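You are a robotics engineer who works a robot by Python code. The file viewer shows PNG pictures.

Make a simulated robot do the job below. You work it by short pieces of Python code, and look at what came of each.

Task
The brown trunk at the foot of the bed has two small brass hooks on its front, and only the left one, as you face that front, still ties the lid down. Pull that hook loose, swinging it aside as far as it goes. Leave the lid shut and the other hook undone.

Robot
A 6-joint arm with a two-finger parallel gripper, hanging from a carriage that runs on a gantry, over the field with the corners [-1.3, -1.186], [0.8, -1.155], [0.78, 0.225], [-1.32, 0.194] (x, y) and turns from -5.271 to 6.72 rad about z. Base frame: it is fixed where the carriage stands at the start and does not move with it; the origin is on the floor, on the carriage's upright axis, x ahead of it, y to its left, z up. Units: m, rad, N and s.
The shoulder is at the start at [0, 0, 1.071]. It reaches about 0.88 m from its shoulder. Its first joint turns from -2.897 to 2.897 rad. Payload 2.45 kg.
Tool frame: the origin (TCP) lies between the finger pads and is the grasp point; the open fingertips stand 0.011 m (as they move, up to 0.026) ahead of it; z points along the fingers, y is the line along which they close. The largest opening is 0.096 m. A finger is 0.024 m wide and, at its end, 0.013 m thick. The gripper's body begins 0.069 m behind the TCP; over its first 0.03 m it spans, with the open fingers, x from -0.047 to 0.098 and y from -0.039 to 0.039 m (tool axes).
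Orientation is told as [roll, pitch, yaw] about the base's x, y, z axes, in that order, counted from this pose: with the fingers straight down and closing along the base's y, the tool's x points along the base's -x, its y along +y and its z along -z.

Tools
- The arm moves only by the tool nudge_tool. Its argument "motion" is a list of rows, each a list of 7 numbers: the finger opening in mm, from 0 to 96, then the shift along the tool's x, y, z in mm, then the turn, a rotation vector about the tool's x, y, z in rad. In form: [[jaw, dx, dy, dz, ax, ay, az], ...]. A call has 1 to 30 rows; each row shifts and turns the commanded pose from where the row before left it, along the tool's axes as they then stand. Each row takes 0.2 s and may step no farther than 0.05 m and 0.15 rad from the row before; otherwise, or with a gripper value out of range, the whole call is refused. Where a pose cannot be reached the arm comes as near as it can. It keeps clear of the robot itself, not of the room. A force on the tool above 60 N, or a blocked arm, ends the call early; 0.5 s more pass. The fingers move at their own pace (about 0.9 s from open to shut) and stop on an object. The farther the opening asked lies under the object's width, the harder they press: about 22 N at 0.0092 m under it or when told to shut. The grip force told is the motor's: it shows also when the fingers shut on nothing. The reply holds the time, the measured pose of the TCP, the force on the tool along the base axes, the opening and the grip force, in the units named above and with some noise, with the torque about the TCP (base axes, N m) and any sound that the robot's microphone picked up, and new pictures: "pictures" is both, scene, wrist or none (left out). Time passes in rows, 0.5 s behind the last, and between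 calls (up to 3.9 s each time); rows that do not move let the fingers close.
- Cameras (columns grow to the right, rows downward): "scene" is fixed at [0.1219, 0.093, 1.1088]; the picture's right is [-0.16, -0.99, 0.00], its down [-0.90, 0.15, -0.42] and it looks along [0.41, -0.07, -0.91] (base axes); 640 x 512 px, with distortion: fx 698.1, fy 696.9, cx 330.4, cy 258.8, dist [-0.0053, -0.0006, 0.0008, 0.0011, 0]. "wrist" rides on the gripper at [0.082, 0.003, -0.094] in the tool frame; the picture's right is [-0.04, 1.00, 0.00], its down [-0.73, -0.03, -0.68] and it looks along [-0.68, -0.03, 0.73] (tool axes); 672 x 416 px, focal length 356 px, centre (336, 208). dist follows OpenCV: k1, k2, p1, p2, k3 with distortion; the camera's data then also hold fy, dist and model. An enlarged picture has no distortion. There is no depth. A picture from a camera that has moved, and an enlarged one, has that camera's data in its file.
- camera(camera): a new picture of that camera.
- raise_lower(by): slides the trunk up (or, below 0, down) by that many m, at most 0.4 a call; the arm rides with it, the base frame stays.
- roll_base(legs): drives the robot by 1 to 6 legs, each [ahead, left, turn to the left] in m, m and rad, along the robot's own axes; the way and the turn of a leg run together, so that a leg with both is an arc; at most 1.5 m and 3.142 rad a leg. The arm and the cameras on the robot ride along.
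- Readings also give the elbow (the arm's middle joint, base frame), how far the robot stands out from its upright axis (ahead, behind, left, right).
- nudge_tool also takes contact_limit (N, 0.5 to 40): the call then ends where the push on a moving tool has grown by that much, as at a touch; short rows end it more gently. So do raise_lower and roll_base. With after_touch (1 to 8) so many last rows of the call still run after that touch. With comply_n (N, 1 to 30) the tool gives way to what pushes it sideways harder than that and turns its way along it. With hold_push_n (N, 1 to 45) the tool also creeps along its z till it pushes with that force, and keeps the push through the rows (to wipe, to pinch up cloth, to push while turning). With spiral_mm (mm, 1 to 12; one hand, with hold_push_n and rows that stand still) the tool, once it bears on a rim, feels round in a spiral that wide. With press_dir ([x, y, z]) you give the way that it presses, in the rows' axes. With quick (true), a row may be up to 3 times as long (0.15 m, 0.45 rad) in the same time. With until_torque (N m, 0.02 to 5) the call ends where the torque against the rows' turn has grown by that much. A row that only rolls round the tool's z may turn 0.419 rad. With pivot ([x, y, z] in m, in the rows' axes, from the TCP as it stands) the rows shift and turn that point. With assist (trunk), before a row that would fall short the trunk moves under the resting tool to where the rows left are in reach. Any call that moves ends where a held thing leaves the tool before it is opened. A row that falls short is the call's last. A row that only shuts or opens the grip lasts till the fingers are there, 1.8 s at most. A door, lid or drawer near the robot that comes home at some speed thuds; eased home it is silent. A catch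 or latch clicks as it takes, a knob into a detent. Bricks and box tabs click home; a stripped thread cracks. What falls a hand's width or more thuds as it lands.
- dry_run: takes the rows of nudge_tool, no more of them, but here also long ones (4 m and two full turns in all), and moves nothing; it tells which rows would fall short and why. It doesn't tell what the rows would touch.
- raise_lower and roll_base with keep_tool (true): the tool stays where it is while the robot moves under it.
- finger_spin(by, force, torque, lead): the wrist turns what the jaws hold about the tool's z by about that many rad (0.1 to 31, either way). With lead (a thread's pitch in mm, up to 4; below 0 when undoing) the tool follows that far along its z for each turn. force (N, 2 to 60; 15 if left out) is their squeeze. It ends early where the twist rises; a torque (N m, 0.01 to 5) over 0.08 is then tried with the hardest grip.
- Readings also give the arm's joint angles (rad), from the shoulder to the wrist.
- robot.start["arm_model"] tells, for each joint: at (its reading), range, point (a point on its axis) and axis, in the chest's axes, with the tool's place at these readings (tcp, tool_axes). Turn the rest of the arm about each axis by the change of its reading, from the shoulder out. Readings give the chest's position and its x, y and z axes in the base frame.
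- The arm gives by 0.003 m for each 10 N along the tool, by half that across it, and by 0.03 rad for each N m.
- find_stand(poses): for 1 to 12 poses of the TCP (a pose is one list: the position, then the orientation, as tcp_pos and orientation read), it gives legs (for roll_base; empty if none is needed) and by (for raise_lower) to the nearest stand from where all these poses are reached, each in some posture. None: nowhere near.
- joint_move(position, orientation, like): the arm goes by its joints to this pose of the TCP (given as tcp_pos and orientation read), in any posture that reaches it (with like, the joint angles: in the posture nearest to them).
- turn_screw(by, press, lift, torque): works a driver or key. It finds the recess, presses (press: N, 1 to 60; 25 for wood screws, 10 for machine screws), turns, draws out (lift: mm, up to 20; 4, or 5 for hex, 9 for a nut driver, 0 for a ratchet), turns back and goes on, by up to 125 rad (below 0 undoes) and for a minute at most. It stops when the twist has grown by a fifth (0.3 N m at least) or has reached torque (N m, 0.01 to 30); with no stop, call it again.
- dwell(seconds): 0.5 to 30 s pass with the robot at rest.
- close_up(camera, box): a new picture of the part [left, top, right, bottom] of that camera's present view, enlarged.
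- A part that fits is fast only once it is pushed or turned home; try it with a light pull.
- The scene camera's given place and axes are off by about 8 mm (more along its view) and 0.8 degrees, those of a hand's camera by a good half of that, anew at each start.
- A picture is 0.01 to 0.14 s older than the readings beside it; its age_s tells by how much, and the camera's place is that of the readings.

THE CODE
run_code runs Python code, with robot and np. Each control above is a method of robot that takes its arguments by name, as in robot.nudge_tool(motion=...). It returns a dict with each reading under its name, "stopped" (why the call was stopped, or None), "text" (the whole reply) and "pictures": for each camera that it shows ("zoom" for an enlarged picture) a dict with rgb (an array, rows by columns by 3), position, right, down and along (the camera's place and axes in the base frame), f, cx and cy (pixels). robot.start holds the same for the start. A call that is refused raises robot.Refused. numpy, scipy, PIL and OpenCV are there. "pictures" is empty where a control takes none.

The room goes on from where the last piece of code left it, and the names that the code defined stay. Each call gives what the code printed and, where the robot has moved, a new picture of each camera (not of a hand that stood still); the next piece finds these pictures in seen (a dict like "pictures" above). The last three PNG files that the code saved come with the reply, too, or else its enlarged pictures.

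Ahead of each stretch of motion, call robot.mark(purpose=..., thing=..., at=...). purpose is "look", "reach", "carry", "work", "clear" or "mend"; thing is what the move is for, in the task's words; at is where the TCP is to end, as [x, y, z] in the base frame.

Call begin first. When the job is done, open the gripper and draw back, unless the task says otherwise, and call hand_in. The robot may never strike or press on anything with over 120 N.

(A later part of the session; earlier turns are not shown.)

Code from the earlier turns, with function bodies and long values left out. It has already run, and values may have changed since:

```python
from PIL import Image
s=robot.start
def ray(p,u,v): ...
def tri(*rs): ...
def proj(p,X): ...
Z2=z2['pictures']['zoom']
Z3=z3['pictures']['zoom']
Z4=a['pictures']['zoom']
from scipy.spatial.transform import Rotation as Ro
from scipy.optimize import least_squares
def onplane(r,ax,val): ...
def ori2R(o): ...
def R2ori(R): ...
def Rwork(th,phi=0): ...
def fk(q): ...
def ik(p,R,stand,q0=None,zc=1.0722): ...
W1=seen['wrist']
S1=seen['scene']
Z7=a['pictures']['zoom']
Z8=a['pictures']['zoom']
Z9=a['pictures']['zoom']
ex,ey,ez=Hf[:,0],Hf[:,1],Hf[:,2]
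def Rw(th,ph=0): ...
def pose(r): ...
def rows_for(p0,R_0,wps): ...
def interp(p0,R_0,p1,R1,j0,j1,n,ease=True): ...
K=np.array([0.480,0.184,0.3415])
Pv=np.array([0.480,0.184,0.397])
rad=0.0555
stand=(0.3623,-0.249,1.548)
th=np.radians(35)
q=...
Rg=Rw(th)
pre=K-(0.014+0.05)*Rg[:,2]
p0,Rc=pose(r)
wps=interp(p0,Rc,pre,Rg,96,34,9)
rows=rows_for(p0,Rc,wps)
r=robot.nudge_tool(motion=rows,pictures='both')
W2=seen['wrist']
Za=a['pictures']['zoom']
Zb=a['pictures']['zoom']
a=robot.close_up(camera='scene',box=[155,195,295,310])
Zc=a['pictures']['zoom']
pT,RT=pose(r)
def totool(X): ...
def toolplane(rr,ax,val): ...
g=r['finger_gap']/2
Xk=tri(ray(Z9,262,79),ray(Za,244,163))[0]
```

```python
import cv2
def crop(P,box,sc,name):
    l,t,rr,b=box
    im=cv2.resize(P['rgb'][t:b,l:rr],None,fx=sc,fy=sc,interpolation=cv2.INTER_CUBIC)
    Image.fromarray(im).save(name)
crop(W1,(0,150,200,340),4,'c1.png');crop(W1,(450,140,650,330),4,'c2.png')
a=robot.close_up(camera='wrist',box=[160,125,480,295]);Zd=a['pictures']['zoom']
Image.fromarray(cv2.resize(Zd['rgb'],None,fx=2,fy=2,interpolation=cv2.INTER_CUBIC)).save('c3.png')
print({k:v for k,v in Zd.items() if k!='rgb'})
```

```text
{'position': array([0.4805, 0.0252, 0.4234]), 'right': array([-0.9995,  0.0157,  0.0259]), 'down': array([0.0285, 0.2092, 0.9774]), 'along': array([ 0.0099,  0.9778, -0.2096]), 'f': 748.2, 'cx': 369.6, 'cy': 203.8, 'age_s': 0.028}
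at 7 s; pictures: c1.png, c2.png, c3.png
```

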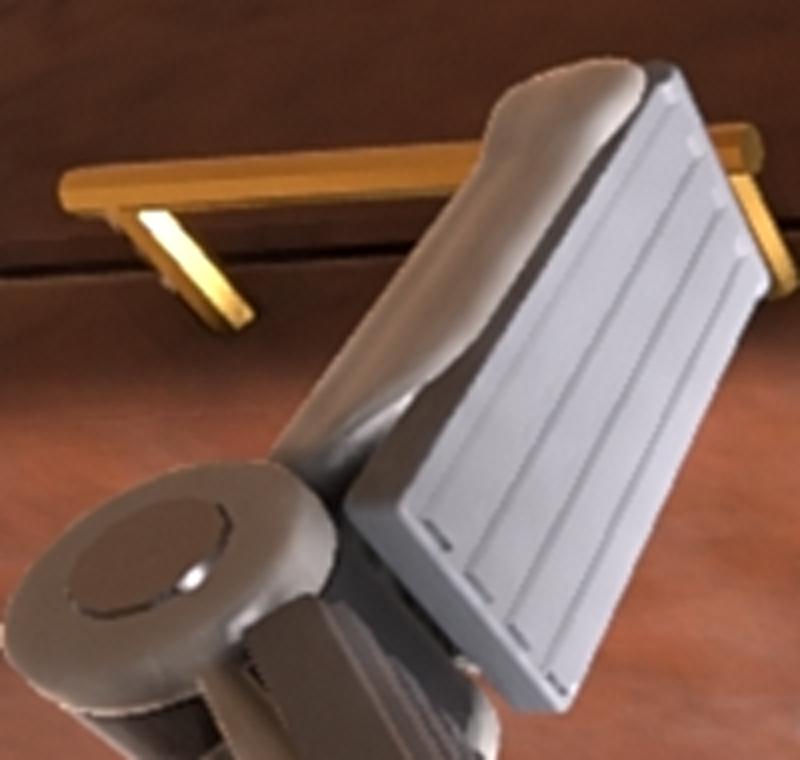

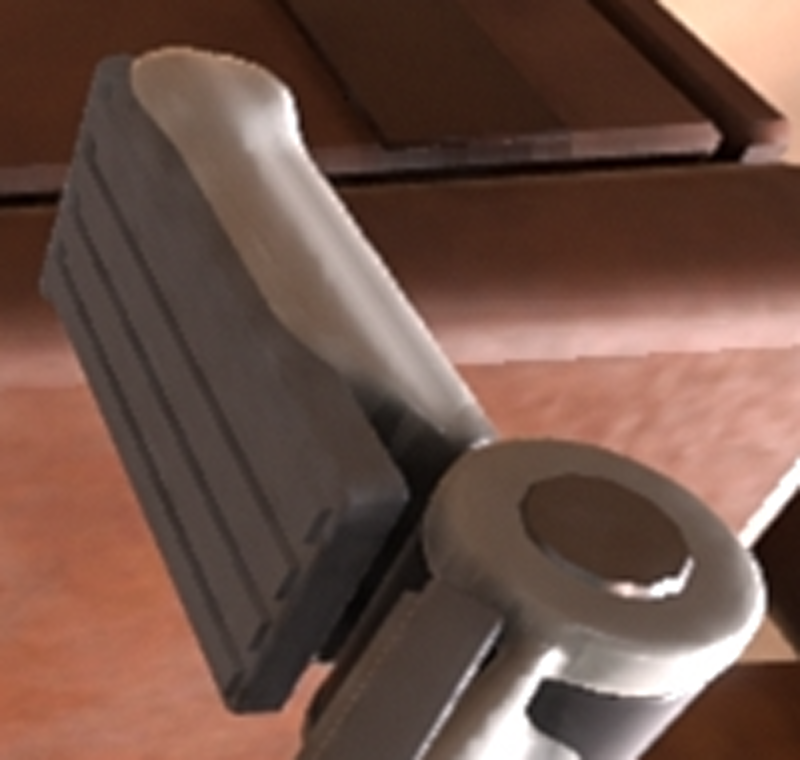

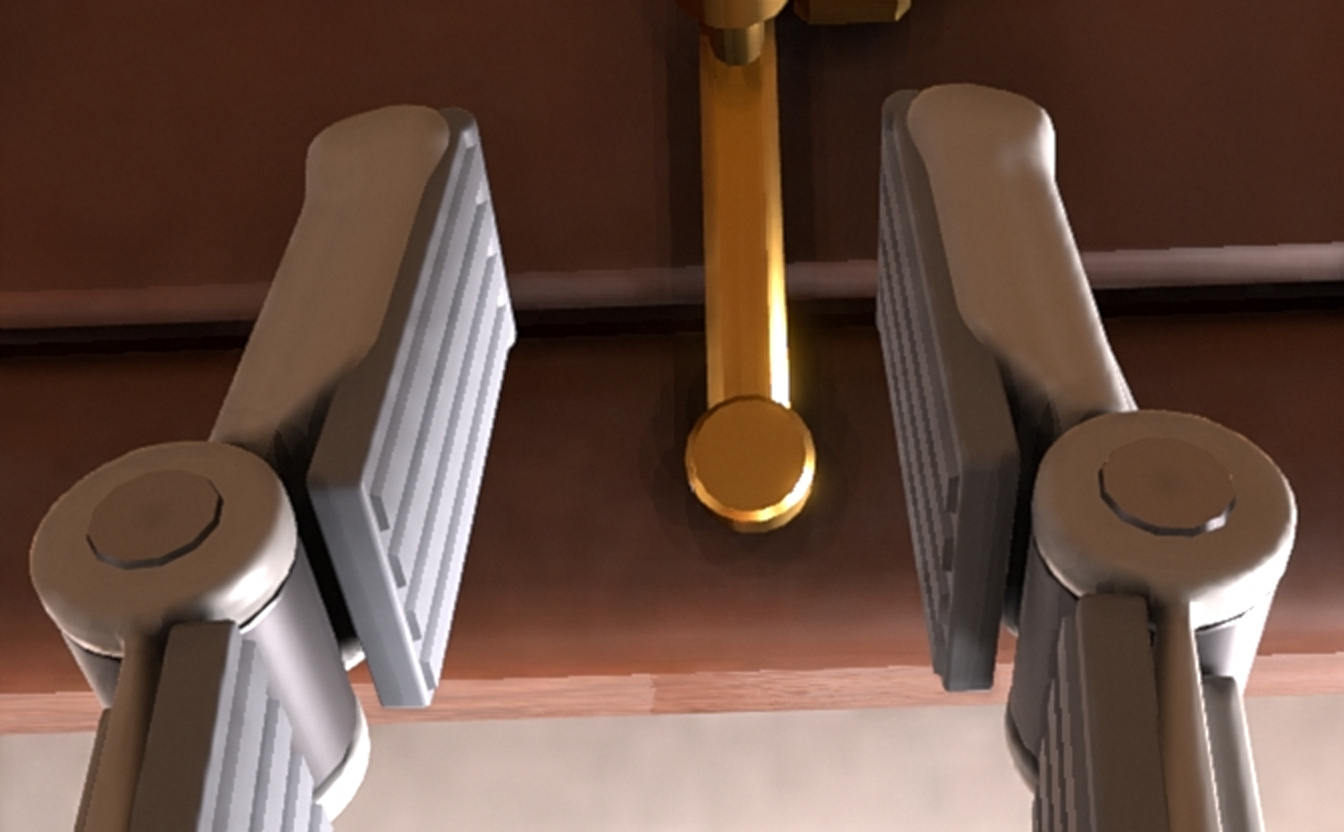

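```python
# tool poses for the three wrist views
T0=(np.array(s['tcp_pos']),ori2R(s['orientation']))
T1=(np.array([0.497,0.1062,0.5173]),ori2R([-0.001,-0.001,1.548]))
T2=(pT,RT)
def camR(P): return np.array([P['right'],P['down'],P['along']]).T
cs=[(T[1].T@(P['position']-T[0]),T[1].T@camR(P)) for T,P in((T0,s['pictures']['wrist']),(T1,W1),(T2,W2))]
for c in cs:print(c[0],c[1].T.ravel())
c0=np.mean([c[0] for c in cs],0);Rc0=Ro.from_matrix([c[1] for c in cs]).mean().as_matrix()
def nrm(P,u,v): return np.array([(u-P['cx'])/P['f'],(v-P['cy'])/P.get('fy',P['f'])])
def cn(P,box,sc,u,v): return nrm(P,box[0]+(u+.5)/sc-.5,box[1]+(v+.5)/sc-.5)
L_=lambda u,v:cn(W1,(0,150),4,u,v);R_=lambda u,v:cn(W1,(450,140),4,u,v);D_=lambda u,v:cn(Zd,(0,0),2,u,v)
# (view, side, xsign, back?, obs)
fing=[(0,-1,1,0,L_(676,62)),(0,-1,-1,0,L_(772,282)),(0,-1,1,1,L_(403,510)),(0,-1,-1,1,L_(567,713)),
      (0,1,1,0,R_(100,55)),(0,1,-1,0,R_(40,283)),(0,1,1,1,R_(347,500)),(0,1,-1,1,R_(231,713)),
      (1,-1,1,0,D_(472,108)),(1,-1,-1,0,D_(517,335)),(1,-1,1,1,D_(361,488)),(1,-1,-1,1,D_(430,707)),
      (1,1,1,0,D_(886,92)),(1,1,-1,0,D_(876,318)),(1,1,1,1,D_(963,470)),(1,1,-1,1,D_(946,691))]
sfing=[(-1,1,0,nrm(Zc,373,189)),(-1,-1,0,nrm(Zc,290,181)),(-1,1,1,nrm(Zc,447,108)),(-1,-1,1,nrm(Zc,367,95))]
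names=['knob','boss','catch','barn','barf','postf']
obs={'knob':[('s',nrm(Z4,488,215)),(1,nrm(Z9,262,79)),(2,nrm(Za,244,163))],
 'boss':[('s',nrm(Z4,247,112)),(1,nrm(Z7,313,310)),(2,nrm(Zb,357,243))],
 'catch':[('s',nrm(Z4,342,352)),(1,nrm(Z9,382,220)),(2,nrm(Za,413,198))],
 'barn':[('s',nrm(Z2,315,435)),(0,nrm(Z3,613,120)),(1,nrm(Z8,573,153)),(2,nrm(W2,44,222))],
 'barf':[('s',nrm(Z2,288,186)),(0,nrm(Z3,484,268)),(1,nrm(Z8,52,188))],
 'postf':[('s',nrm(Z2,209,212)),(0,nrm(Z3,564,256)),(1,nrm(Z8,178,285))]}
X0=np.array([[.48,.18,.335],[.48,.21,.39],[.464,.21,.32],[.612,.185,.40],[.742,.185,.40],[.733,.22,.40]])
Ts=[T0,T1,T2];gaps=[0.0958,0.0334]
def unpack(x):
    return dict(wc=c0+x[0:3],wR=Rc0@Ro.from_rotvec(x[3:6]).as_matrix(),sc=S1['position']+x[6:9],sR=camR(S1)@Ro.from_rotvec(x[9:12]).as_matrix(),
       w=x[12],dl=x[13],L=x[14],zt=x[15:17],X=x[17:35].reshape(-1,3),dT=x[35:53].reshape(3,6))
def pr(c,R,X):
    d=R.T@(X-c);return d[:2]/d[2]
def res(x):
    u=unpack(x);o=[x[0:3]/0.004,x[3:6]/0.007,x[6:9]/0.007,x[9:12]/0.012,[(u['w']-0.011)/0.001,u['dl']/0.001,(u['zt'][0]-0.011)/0.0015],(u['dT']/np.array([.0006]*3+[.002]*3)).ravel()]
    TT=[(T[0]+d[:3],T[1]@Ro.from_rotvec(d[3:]).as_matrix()) for T,d in zip(Ts,u['dT'])]
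    fp=lambda v,sd,xs,bk:np.array([xs*u['w'],sd*(gaps[v]/2+u['dl']),u['zt'][v]-bk*u['L']])
    for v,sd,xs,bk,ob in fing:o.append((pr(u['wc'],u['wR'],fp(v,sd,xs,bk))-ob)/0.003)
    for sd,xs,bk,ob in sfing:o.append((pr(u['sc'],u['sR'],TT[2][0]+TT[2][1]@fp(1,sd,xs,bk))-ob)/0.001)
    for n,X in zip(names,u['X']):
        for v,ob in obs[n]:
            if v=='s':o.append((pr(u['sc'],u['sR'],X)-ob)/0.0008)
            else:o.append((pr(u['wc'],u['wR'],TT[v][1].T@(X-TT[v][0]))-ob)/0.002)
    return np.concatenate(o)
x0=np.r_[np.zeros(12),0.011,0,0.035,0.011,0.022,X0.ravel(),np.zeros(18)]
sol=least_squares(res,x0,x_scale=0.001,loss='soft_l1');U=unpack(sol.x)
print(sol.cost,sol.x[:17]);print(U['X']);print(np.round(sol.fun,1))
cov=np.linalg.inv(sol.jac.T@sol.jac);print(np.sqrt(np.diag(cov))[15:23])
```

```text
[ 0.0816  0.003  -0.0945] [-0.0385  0.9992  0.0002 -0.7333 -0.0282 -0.6793 -0.6788 -0.0263  0.7339]
[ 0.0828  0.0033 -0.0935] [-0.0406  0.9992 -0.0005 -0.7336 -0.0302 -0.6787 -0.6783 -0.0273  0.7343]
[ 0.0824  0.0015 -0.0936] [-0.0402  0.9992 -0.0005 -0.7317 -0.0296 -0.6809 -0.6804 -0.027   0.7324]
35.48602401997637 [-0.0059  0.0044  0.0091  0.0112  0.004   0.0047 -0.0011  0.0017 -0.0019
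 -0.0072 -0.0077 -0.0046  0.0117  0.0015  0.0444  0.0101  0.0252]
[[0.4755 0.1847 0.3287]
 [0.4753 0.2166 0.3843]
 [0.4589 0.2146 0.3152]
 [0.6124 0.1966 0.3848]
 [0.7496 0.1982 0.3864]
 [0.7385 0.2353 0.3865]]
[-1.5  1.1  2.3  1.6  0.6  0.7 -0.2  0.2 -0.3 -0.6 -0.6 -0.4  0.7  1.5
 -0.6  0.2 -0.1  0.3 -0.2 -0.2  0.7 -1.1  0.1 -0.1 -0.4 -0.  -0.8  0.7
 -0.  -0.1  0.1  0.1  0.2 -1.   0.1 -2.2 -2.6  0.9  0.1  0.9  1.1  1.7
  0.2  2.1 -2.1 -0.9 -0.5 -1.   1.3 -2.3  0.5 -3.2 -1.9  1.5 -0.5  1.
  1.4  2.6  0.3  3.2 -1.2 -0.9 -0.8 -1.3  1.6 -1.4 -0.5 -0.1 -1.5  0.7
  0.3  0.5  0.3  0.1 -0.2  0.   0.2  0.1 -0.1 -0.1  0.1  0.4 -0.2 -0.3
  0.1  0.   0.2  0.2 -0.1 -0.2  0.1 -0.2  0.5  0.6  0.2 -0.1 -0.4 -0.2
 -0.   0.3 -1.  -0.1 -0.2  0.5  0.1 -0.2  1.1 -0.9  0.4 -0.1  0.5]
[0.0014 0.0014 0.0008 0.0012 0.0015 0.0008 0.0011 0.0013]
at 7 s; pictures: none, as the robot has not moved
```

```python
K=U['X'][0]+0.0072*ey
Pv=U['X'][1].copy();Pv=Pv+ey*((K-Pv)@ey);rad=np.linalg.norm(K-Pv);print(K,Pv,rad)
off=np.array([-0.002,0,0.015])   # knob centre in the tool frame
G=K-Rg@off
p0,Rc=pose(r)
wps=interp(p0,Rc,G,Rg,34,30,6)
robot.mark(purpose='reach',thing='knob of the left brass hook',at=[float(v) for v in G])
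r=robot.nudge_tool(motion=rows_for(p0,Rc,wps),contact_limit=6,pictures='both')
print(G);print(r['text'])
a=robot.close_up(camera='wrist',box=[200,110,460,290]);Ze=a['pictures']['zoom']
Image.fromarray(Ze['rgb']).save('ze.png')
a=robot.close_up(camera='scene',box=[150,220,270,320]);Zf=a['pictures']['zoom']
Image.fromarray(Zf['rgb']).save('zf.png')
```

```text
[0.4754 0.1919 0.3287] [0.4756 0.1919 0.3843] 0.05555866403374962
[0.4756 0.1817 0.3398]
t: 9.9
tcp_pos: [0.4758, 0.1812, 0.3393]
orientation: [0.005, -0.608, 1.585]
force: [0.4, -0.6, -0.7]
wrist_torque: [-0.01, -0.01, 0.0]
finger_gap: 0.0301
grasp_force: 0.1
joint angles: [0.34, 0.185, 0.0, 0.763, 0.539, -0.429, -0.812]
elbow: [0.402, -0.1547, 0.729]
joints allow a turn about the tool's z of: [3.84, -2.094]
trunk travel left (down, up): [-0.025, 0.577]
robot x, y, heading: [0.3642, -0.2493, 1.548]
stands out: [0.46, 0.094, 0.129, 0.165]
chest position: [0.3626, -0.2492, 1.0716]
chest axes: [[0.023, 0.9997, -0.0001], [-0.9997, 0.023, 0.0], [0.0, 0.0001, 1.0]]
at 10 s; pictures: scene, wrist, ze.png, zf.png
```

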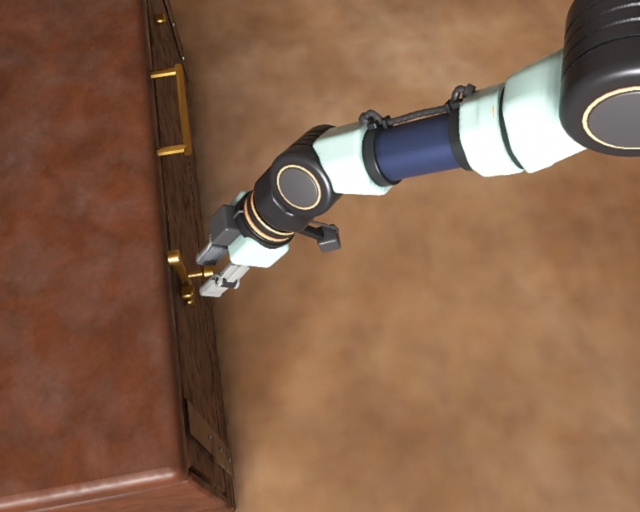

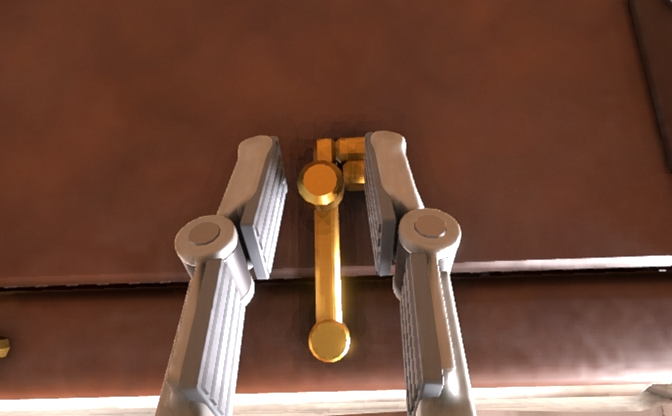

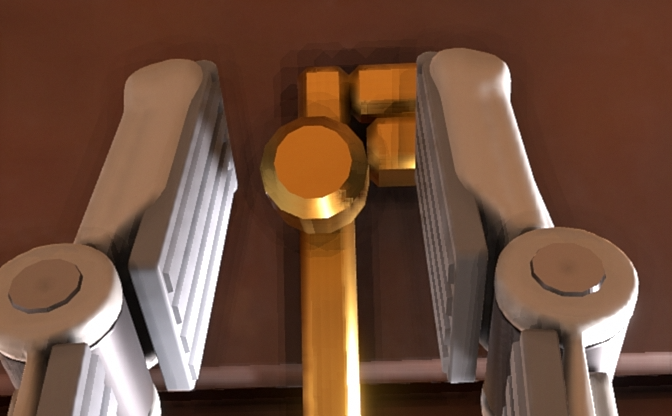

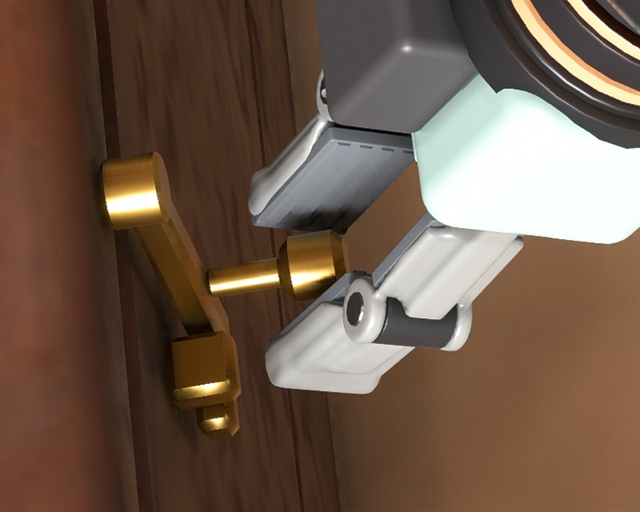

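```python
robot.mark(purpose='reach',thing='knob of the left brass hook',at=[float(v) for v in G+0.001*ex])
r=robot.nudge_tool(motion=[[14,0,-1.0,0,0,0,0],[14,0,0,0,0,0,0],[14,0,0,0,0,0,0]],pictures='both')
print(r['text'])
a=robot.close_up(camera='wrist',box=[200,110,460,290]);Ze=a['pictures']['zoom']
Image.fromarray(Ze['rgb']).save('ze.png')
```

```text
t: 10.7
tcp_pos: [0.4778, 0.1824, 0.3395]
orientation: [-0.005, -0.604, 1.591]
force: [-0.6, -1.0, 2.3]
mean force: [-0.06, -0.74, 2.34]
wrist_torque: [0.02, 0.03, -0.01]
finger_gap: 0.0158
grasp_force: 3.4
joint angles: [0.337, 0.19, 0.0, 0.754, 0.527, -0.421, -0.805]
elbow: [0.3983, -0.1552, 0.7308]
joints allow a turn about the tool's z of: [3.84, -2.094]
trunk travel left (down, up): [-0.025, 0.577]
robot x, y, heading: [0.3642, -0.2493, 1.548]
stands out: [0.461, 0.094, 0.129, 0.165]
chest position: [0.3627, -0.249, 1.0716]
chest axes: [[0.023, 0.9997, 0.0], [-0.9997, 0.023, 0.0], [0.0, 0.0, 1.0]]
at 11 s; pictures: scene, wrist, ze.png
```

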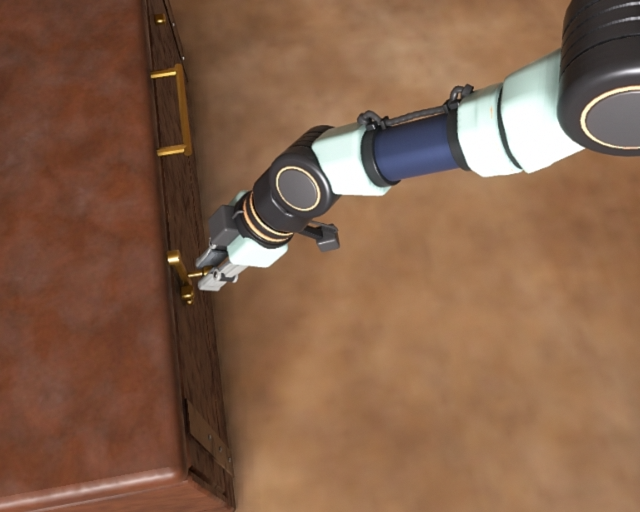

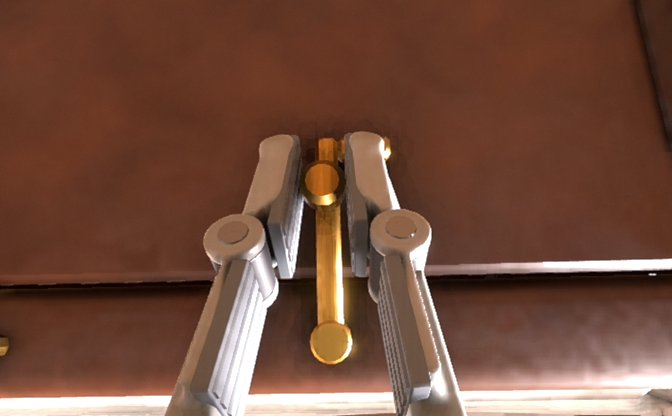

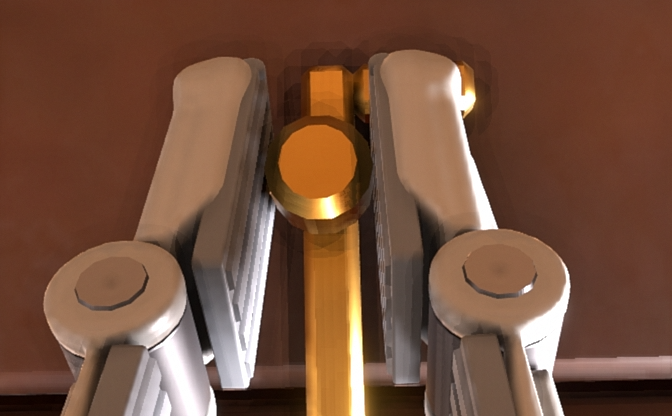

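```python
Pv2=Pv+0.001*ex
def arc(al_,ph=None):
    if ph is None: ph=min(al_*0.5,62)
    R=Rw(th,np.radians(ph));a_=np.radians(al_)
    k=Pv2+rad*(np.sin(a_)*ex-np.cos(a_)*ez)
    return k-R@off,R
als=[2,6,11,16,21,26,31,36,41,46,51,56,60]
wps=[(14,*arc(a_)) for a_ in als]
robot.mark(purpose='work',thing='left brass hook',at=[float(v) for v in wps[-1][1]])
r=robot.nudge_tool(motion=rows_for(*arc(0),wps),contact_limit=10,pictures='both')
print(wps[-1][1],R2ori(wps[-1][2]));print(r['text'])
a=robot.close_up(camera='wrist',box=[180,90,540,380]);Ze=a['pictures']['zoom']
Image.fromarray(Ze['rgb']).save('ze.png')
a=robot.close_up(camera='scene',box=[140,190,290,320]);Zf=a['pictures']['zoom']
Image.fromarray(Zf['rgb']).save('zf.png')
```

```text
[0.5194 0.1824 0.3661] [-0.6139 -0.5198  1.9233]
t: 13.8
tcp_pos: [0.5194, 0.1826, 0.3676]
orientation: [-0.614, -0.518, 1.919]
force: [-0.5, 0.0, -0.5]
wrist_torque: [-0.03, -0.01, 0.05]
finger_gap: 0.0158
grasp_force: 3.5
joint angles: [0.194, 0.127, 0.0, 0.848, -0.88, -0.36, 0.344]
elbow: [0.3824, -0.1671, 0.7215]
joints allow a turn about the tool's z of: [2.618, -3.316]
trunk travel left (down, up): [-0.025, 0.577]
robot x, y, heading: [0.3643, -0.2493, 1.548]
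stands out: [0.462, 0.094, 0.129, 0.178]
chest position: [0.3626, -0.2491, 1.0716]
chest axes: [[0.023, 0.9997, -0.0001], [-0.9997, 0.023, 0.0001], [0.0001, 0.0001, 1.0]]
at 14 s; pictures: scene, wrist, ze.png, zf.png
```

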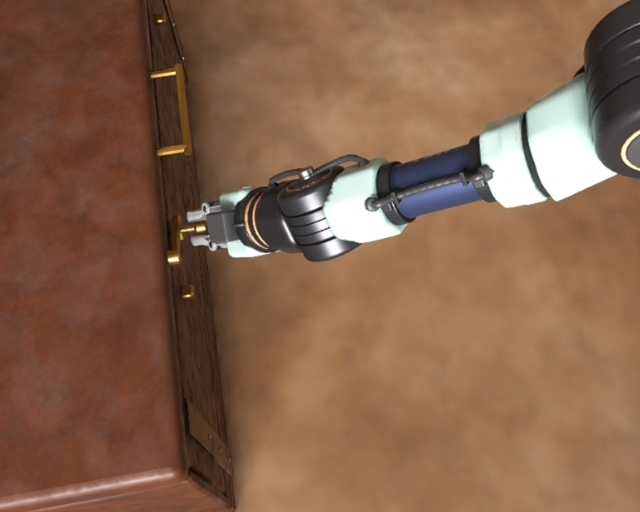

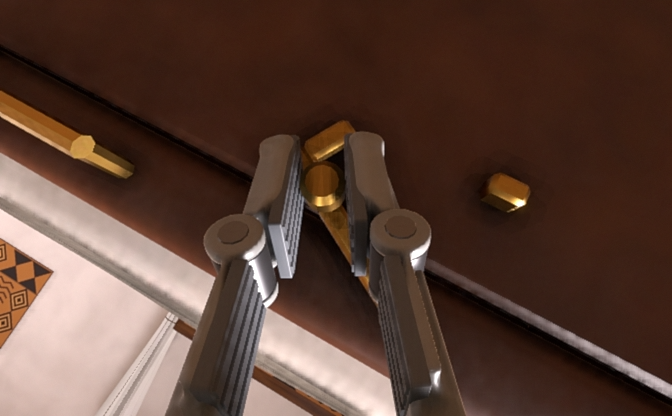

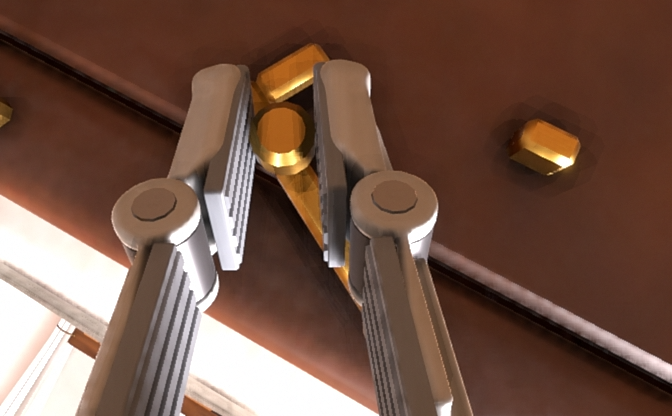

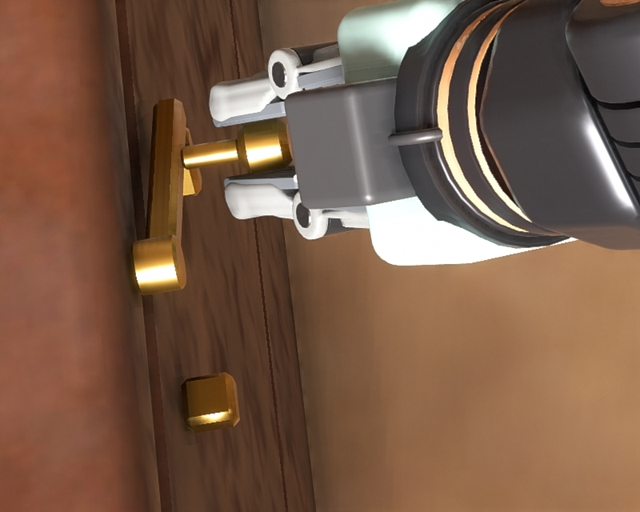

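```python
def phf(a_): return 30+(a_-60)*0.68
als=list(np.arange(62,121,2.0))
wps=[(14,*arc(a_,phf(a_))) for a_ in als]
rows=rows_for(*arc(60),wps)
d=robot.dry_run(motion=rows);print(d['text'])
if 'every row is in reach' in d['text']:
    robot.mark(purpose='work',thing='left brass hook',at=[float(v) for v in arc(100,phf(100))[0]])
    r=robot.nudge_tool(motion=rows,contact_limit=4,pictures='both')
    print(r['text'])
    p,R=pose(r);k=p+R@off-Pv2;print('hand at',np.degrees(np.arctan2(k@ex,-k@ez)),np.hypot(k@ex,k@ez))
    a=robot.close_up(camera='wrist',box=[180,90,540,380]);Ze=a['pictures']['zoom']
    Image.fromarray(Ze['rgb']).save('ze.png')
    a=robot.close_up(camera='scene',box=[130,170,290,310]);Zf=a['pictures']['zoom']
    Image.fromarray(Zf['rgb']).save('zf.png')
```

```text
every row is in reach
t: 15.8
tcp_pos: [0.5202, 0.1815, 0.3744]
orientation: [-0.759, -0.472, 1.988]
force: [-2.5, -0.1, 1.6]
wrist_torque: [0.02, 0.05, 0.02]
finger_gap: 0.0158
grasp_force: 3.3
joint angles: [0.136, 0.131, 0.0, 0.815, -1.227, -0.436, 0.635]
elbow: [0.3756, -0.1715, 0.7271]
joints allow a turn about the tool's z of: [2.269, -3.665]
trunk travel left (down, up): [-0.025, 0.577]
robot x, y, heading: [0.3642, -0.2494, 1.548]
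stands out: [0.462, 0.094, 0.13, 0.181]
chest position: [0.3622, -0.249, 1.0717]
chest axes: [[0.023, 0.9997, 0.0], [-0.9997, 0.023, 0.0004], [0.0004, 0.0, 1.0]]
stopped in row 7: the force on the tool changed by as much as was asked; the commanded pose now lies on the row's line, as far along as the tool got
hand at 69.65078367652936 0.05359826851535163
at 16 s; pictures: scene, wrist, ze.png, zf.png
```

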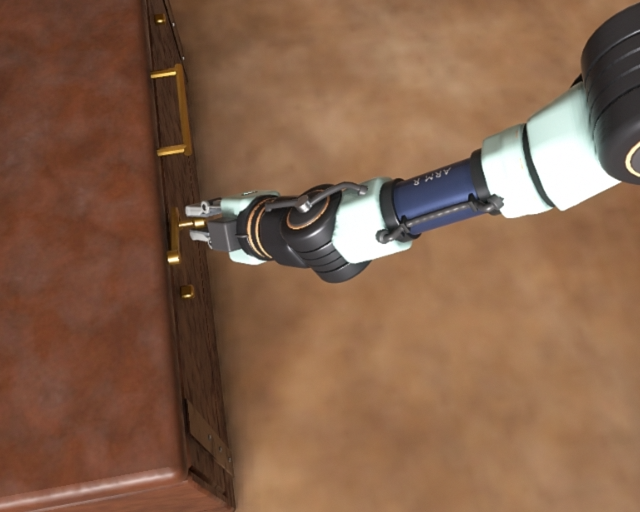

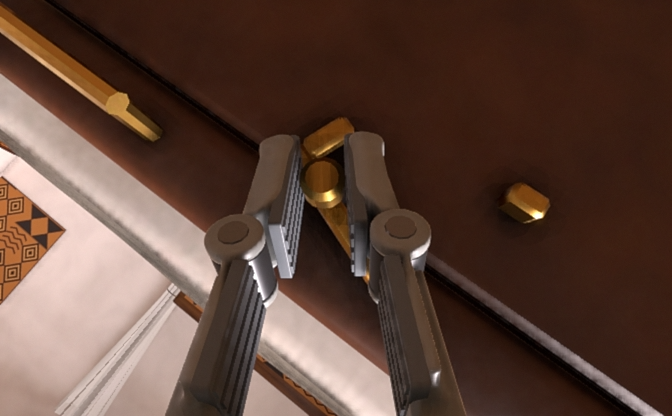

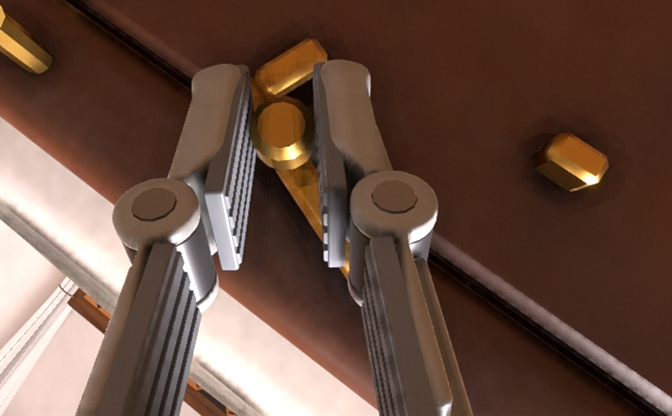

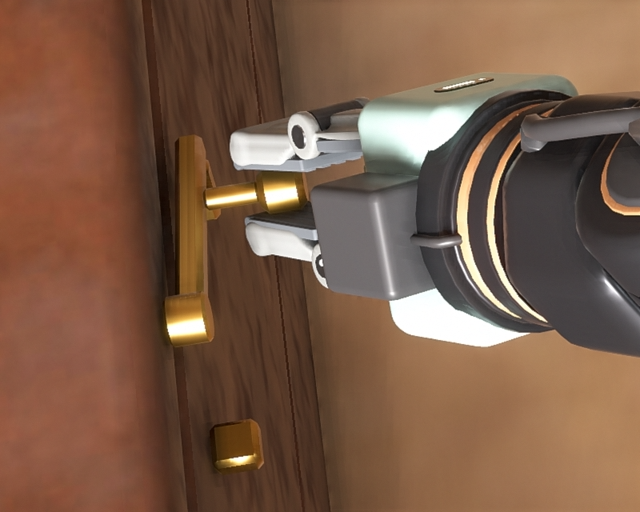

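```python
def wray(P,u,v,T):
    n=nrm(P,u,v);d=T[1]@U['wR']@np.r_[n,1];return T[0]+T[1]@U['wc'],d/np.linalg.norm(d)
def sray(P,u,v):
    n=nrm(P,u,v);d=U['sR']@np.r_[n,1];return U['sc'],d/np.linalg.norm(d)
T=pose(r)
kf=onplane(wray(Ze,283,124,T),1,U['X'][0][1]+0.001);print('knob face',kf)
k=kf-U['X'][1];print(np.degrees(np.arctan2(k@ex,-k@ez)),np.hypot(k@ex,k@ez))
print('catch',onplane(wray(Ze,580,155,T),1,U['X'][2][1]),U['X'][2])
print('stem base scene',onplane(sray(Zf,206,198),1,0.2155),'boss',onplane(sray(Zf,212,317),1,U['X'][1][1]))
for a_ in (68,70,72,74):
    p,R=arc(a_,phf(a_));print(a_,(T[0]-p)*1000,Ro.from_matrix(T[1]@R.T).as_rotvec())
```

```text
knob face [0.5272 0.1857 0.3649]
69.39190512161997 0.054979214017446966
catch [0.459  0.2146 0.316 ] [0.4589 0.2146 0.3152]
stem base scene [0.5205 0.2155 0.3778] boss [0.4783 0.2166 0.3771]
68 [-1.6586 -0.8976  1.8818] [ 0.0024 -0.0412 -0.0043]
70 [-2.1399 -0.9052  0.2272] [ 0.002  -0.0175 -0.0043]
72 [-2.5614 -0.9118 -1.4455] [ 0.0017  0.0063 -0.0043]
74 [-2.9224 -0.9175 -3.1342] [ 0.0014  0.03   -0.0043]
at 16 s; pictures: none, as the robot has not moved
```

```python
Pv2=Pv.copy()
als=list(np.arange(73.5,132,2.0))
wps=[(19,*arc(a_,phf(a_))) for a_ in als]
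rows=rows_for(*pose(r),wps);print(np.round(rows[:2],3))
d=robot.dry_run(motion=rows);print(d['text'])
if 'every row is in reach' in d['text']:
    robot.mark(purpose='work',thing='left brass hook',at=[float(v) for v in arc(100,phf(100))[0]])
    r=robot.nudge_tool(motion=rows,contact_limit=6,pictures='both')
    print(r['text'])
    p,R=pose(r);k=p+R@off-Pv2;print('hand at',np.degrees(np.arctan2(k@ex,-k@ez)),np.hypot(k@ex,k@ez))
    a=robot.close_up(camera='wrist',box=[180,90,540,380]);Ze=a['pictures']['zoom']
    Image.fromarray(Ze['rgb']).save('ze.png')
    a=robot.close_up(camera='scene',box=[130,170,290,310]);Zf=a['pictures']['zoom']
    Image.fromarray(Zf['rgb']).save('zf.png')
```

```text
[[19.    -1.302 -3.121 -0.318  0.017 -0.001 -0.017]
 [19.    -0.641 -1.318 -0.916  0.019  0.    -0.014]]
every row is in reach
t: 17.0
tcp_pos: [0.5213, 0.183, 0.3764]
orientation: [-0.82, -0.437, 2.025]
force: [-2.4, 0.0, -2.3]
wrist_torque: [-0.04, 0.05, 0.06]
finger_gap: 0.0189
grasp_force: 1.6
joint angles: [0.117, 0.148, 0.0, 0.771, -1.354, -0.473, 0.728]
elbow: [0.3744, -0.161, 0.7261]
joints allow a turn about the tool's z of: [2.269, -3.665]
trunk travel left (down, up): [-0.025, 0.577]
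robot x, y, heading: [0.3642, -0.2493, 1.548]
stands out: [0.463, 0.094, 0.13, 0.184]
chest position: [0.3619, -0.2492, 1.0717]
chest axes: [[0.023, 0.9997, -0.0001], [-0.9997, 0.023, 0.0006], [0.0006, 0.0001, 1.0]]
stopped in row 4: the force on the tool changed by as much as was asked; the commanded pose now lies on the row's line, as far along as the tool got
hand at 72.87170181894795 0.055277535251768484
at 17 s; pictures: scene, wrist, ze.png, zf.png
```

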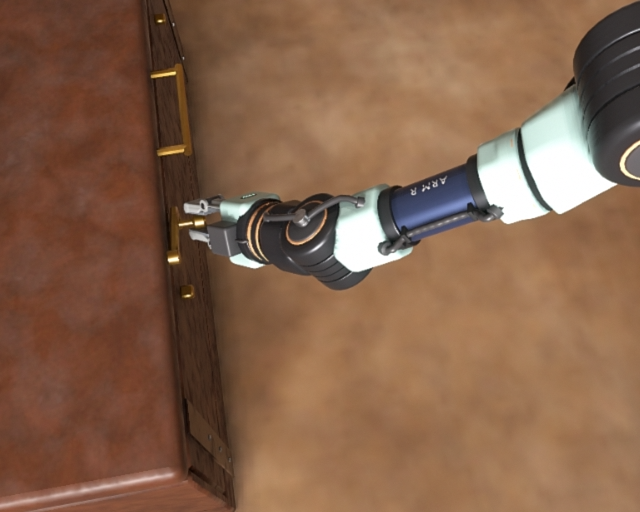

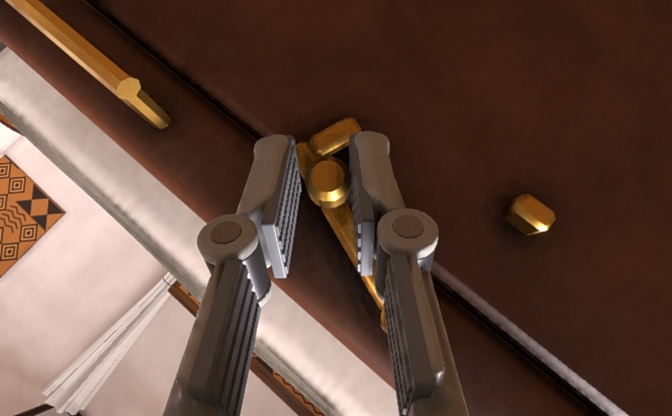

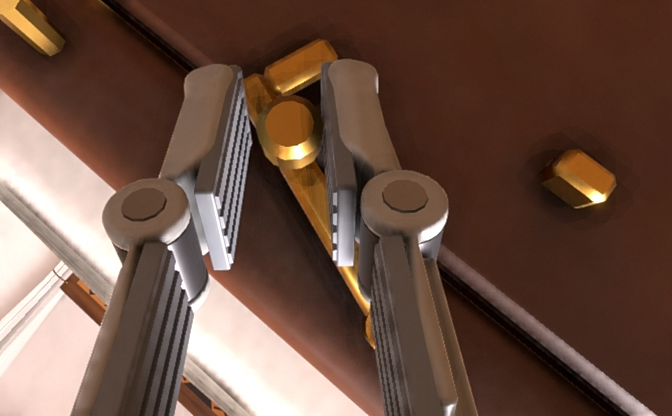

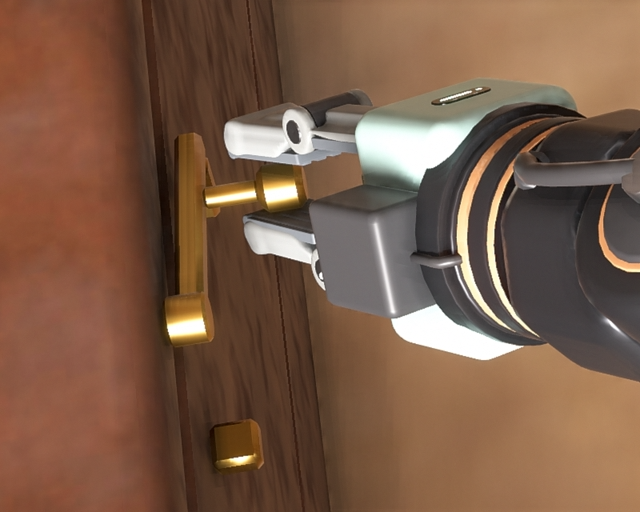

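```python
Zf_prev=Zf;Ze_prev=Ze;T_prev=pose(r)
als=list(74+1.2*np.arange(0,30))
wps=[(19,*arc(a_,40.5+(a_-73)*0.68)) for a_ in als]
rows=rows_for(*arc(73,40.5),wps);print(np.round(rows[:2],3))
robot.mark(purpose='work',thing='left brass hook',at=[float(v) for v in arc(77,43)[0]])
r=robot.nudge_tool(motion=rows,contact_limit=7,pictures='both')
print(r['text'])
p,R=pose(r);k=p+R@off-Pv2;print('hand at',np.degrees(np.arctan2(k@ex,-k@ez)),np.hypot(k@ex,k@ez))
a=robot.close_up(camera='wrist',box=[180,90,540,380]);Ze=a['pictures']['zoom']
Image.fromarray(Ze['rgb']).save('ze.png')
a=robot.close_up(camera='scene',box=[130,170,290,310]);Zf=a['pictures']['zoom']
Image.fromarray(Zf['rgb']).save('zf.png')
```

```text
[[19.    -0.302 -0.681 -0.432  0.01   0.    -0.007]
 [19.    -0.367 -0.813 -0.524  0.012 -0.    -0.008]]
t: 18.3
tcp_pos: [0.5209, 0.1829, 0.3764]
orientation: [-0.861, -0.427, 2.044]
force: [-4.7, -1.1, -2.5]
wrist_torque: [-0.03, 0.06, 0.05]
finger_gap: 0.0196
grasp_force: 2.4
joint angles: [0.099, 0.162, 0.0, 0.724, -1.47, -0.501, 0.833]
elbow: [0.3733, -0.1591, 0.7277]
joints allow a turn about the tool's z of: [2.094, -3.84]
trunk travel left (down, up): [-0.025, 0.577]
robot x, y, heading: [0.3643, -0.2494, 1.548]
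stands out: [0.463, 0.094, 0.13, 0.184]
chest position: [0.3615, -0.2512, 1.0709]
chest axes: [[0.023, 0.9997, -0.0002], [-0.9997, 0.023, 0.0008], [0.0008, 0.0002, 1.0]]
stopped in row 4: the force on the tool changed by as much as was asked; the commanded pose now lies on the row's line, as far along as the tool got
hand at 73.19262197171781 0.05507055672050194
at 18 s; pictures: scene, wrist, ze.png, zf.png
```

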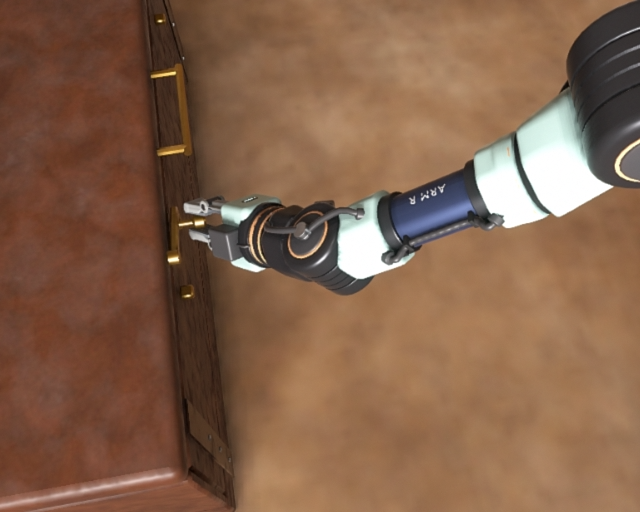

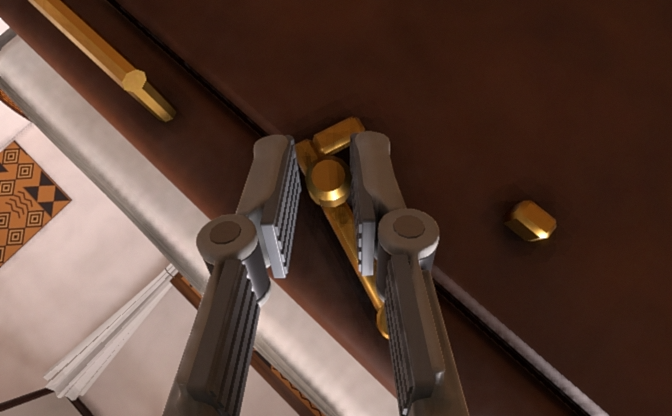

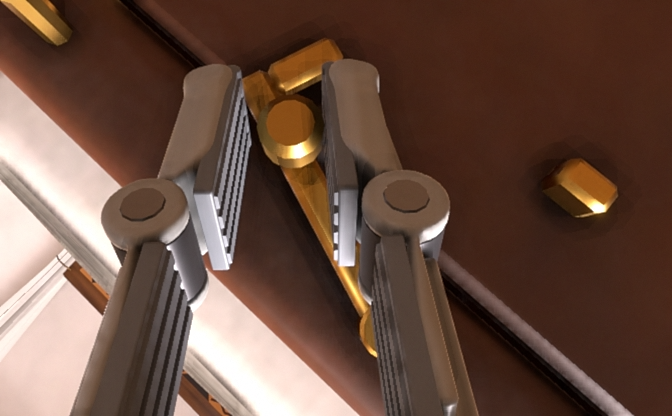

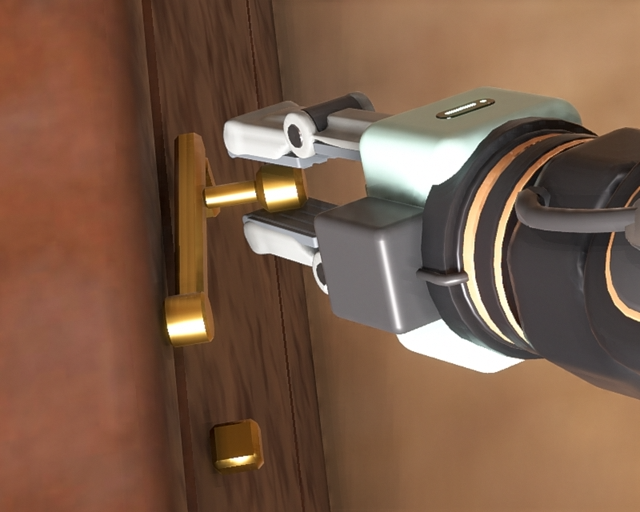

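```python
Zf_stop=Zf
p0,Rc=pose(r)
pe=p0-0.12*Rc[:,2]
wps=[(36,p0,Rc)]+interp(p0,Rc,pe,Rc,36,80,7)
rows=rows_for(p0,Rc,wps)
d=robot.dry_run(motion=rows);print(d['text'])
if 'every row is in reach' in d['text']:
    robot.mark(purpose='clear',thing='left brass hook',at=[float(v) for v in pe])
    r=robot.nudge_tool(motion=rows,pictures='both')
    print(r['text'])
    a=robot.close_up(camera='scene',box=[130,170,290,310]);Zf=a['pictures']['zoom']
    Image.fromarray(Zf['rgb']).save('zf.png')
    a=robot.close_up(camera='wrist',box=[220,0,520,200]);Ze=a['pictures']['zoom']
    Image.fromarray(Ze['rgb']).save('ze.png')
    a=robot.close_up(camera='scene',box=[100,0,280,180]);Zg=a['pictures']['zoom']
    Image.fromarray(Zg['rgb']).save('zg.png')
```

```text
every row is in reach
t: 21.4
tcp_pos: [0.4569, 0.1128, 0.4466]
orientation: [-0.876, -0.417, 2.042]
force: [0.8, 0.9, 0.6]
wrist_torque: [0.02, 0.01, -0.01]
finger_gap: 0.0802
grasp_force: 0.1
joint angles: [-0.152, -0.201, 0.0, 1.412, -1.044, -0.827, 0.45]
elbow: [0.3689, -0.2853, 0.7163]
joints allow a turn about the tool's z of: [2.443, -3.316]
trunk travel left (down, up): [-0.025, 0.577]
robot x, y, heading: [0.3643, -0.2493, 1.548]
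stands out: [0.387, 0.104, 0.129, 0.139]
chest position: [0.362, -0.251, 1.0708]
chest axes: [[0.023, 0.9997, -0.0001], [-0.9997, 0.023, 0.0], [0.0, 0.0001, 1.0]]
at 21 s; pictures: scene, wrist, zf.png, ze.png, zg.png
```

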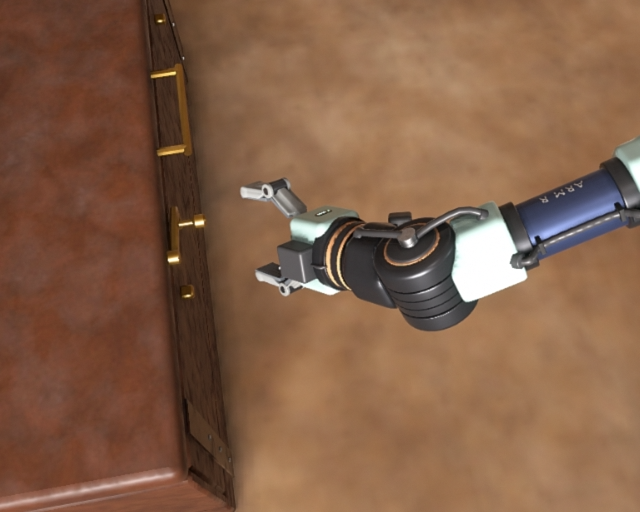

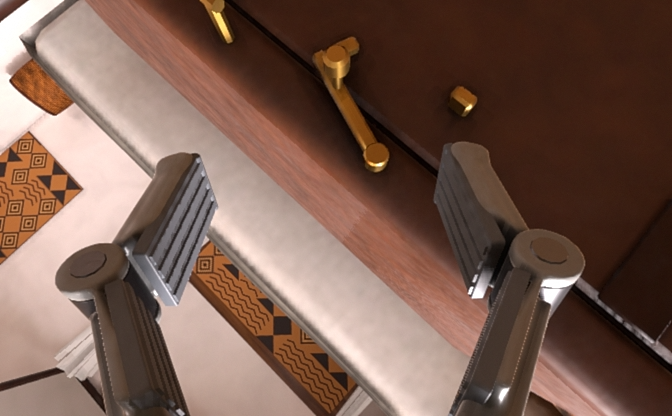

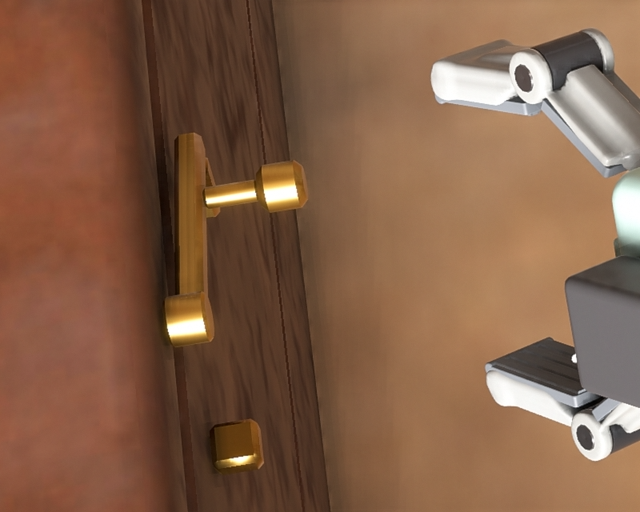

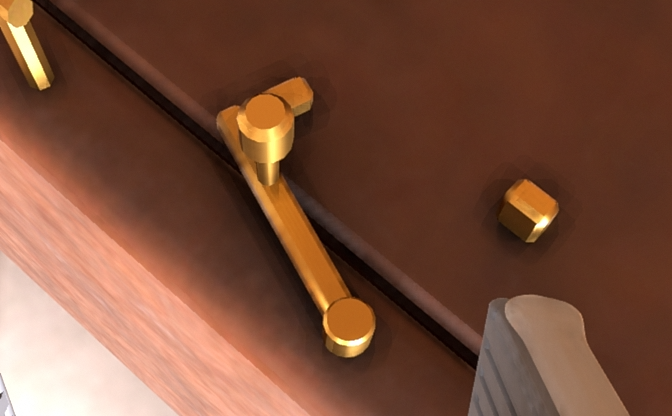

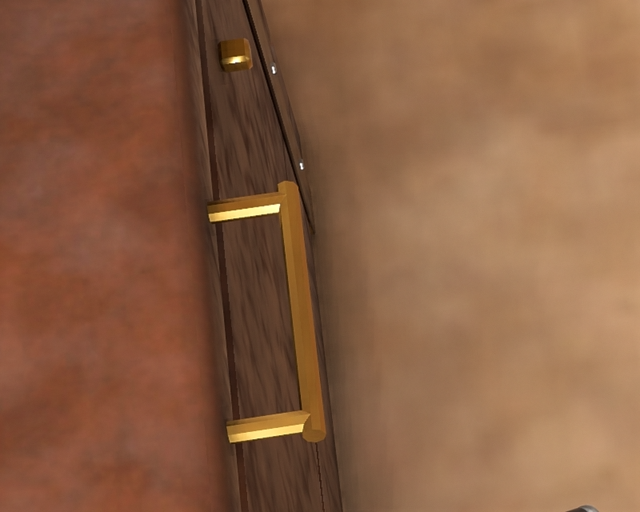

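Request:
hand_in()

```text
Handed in.
```

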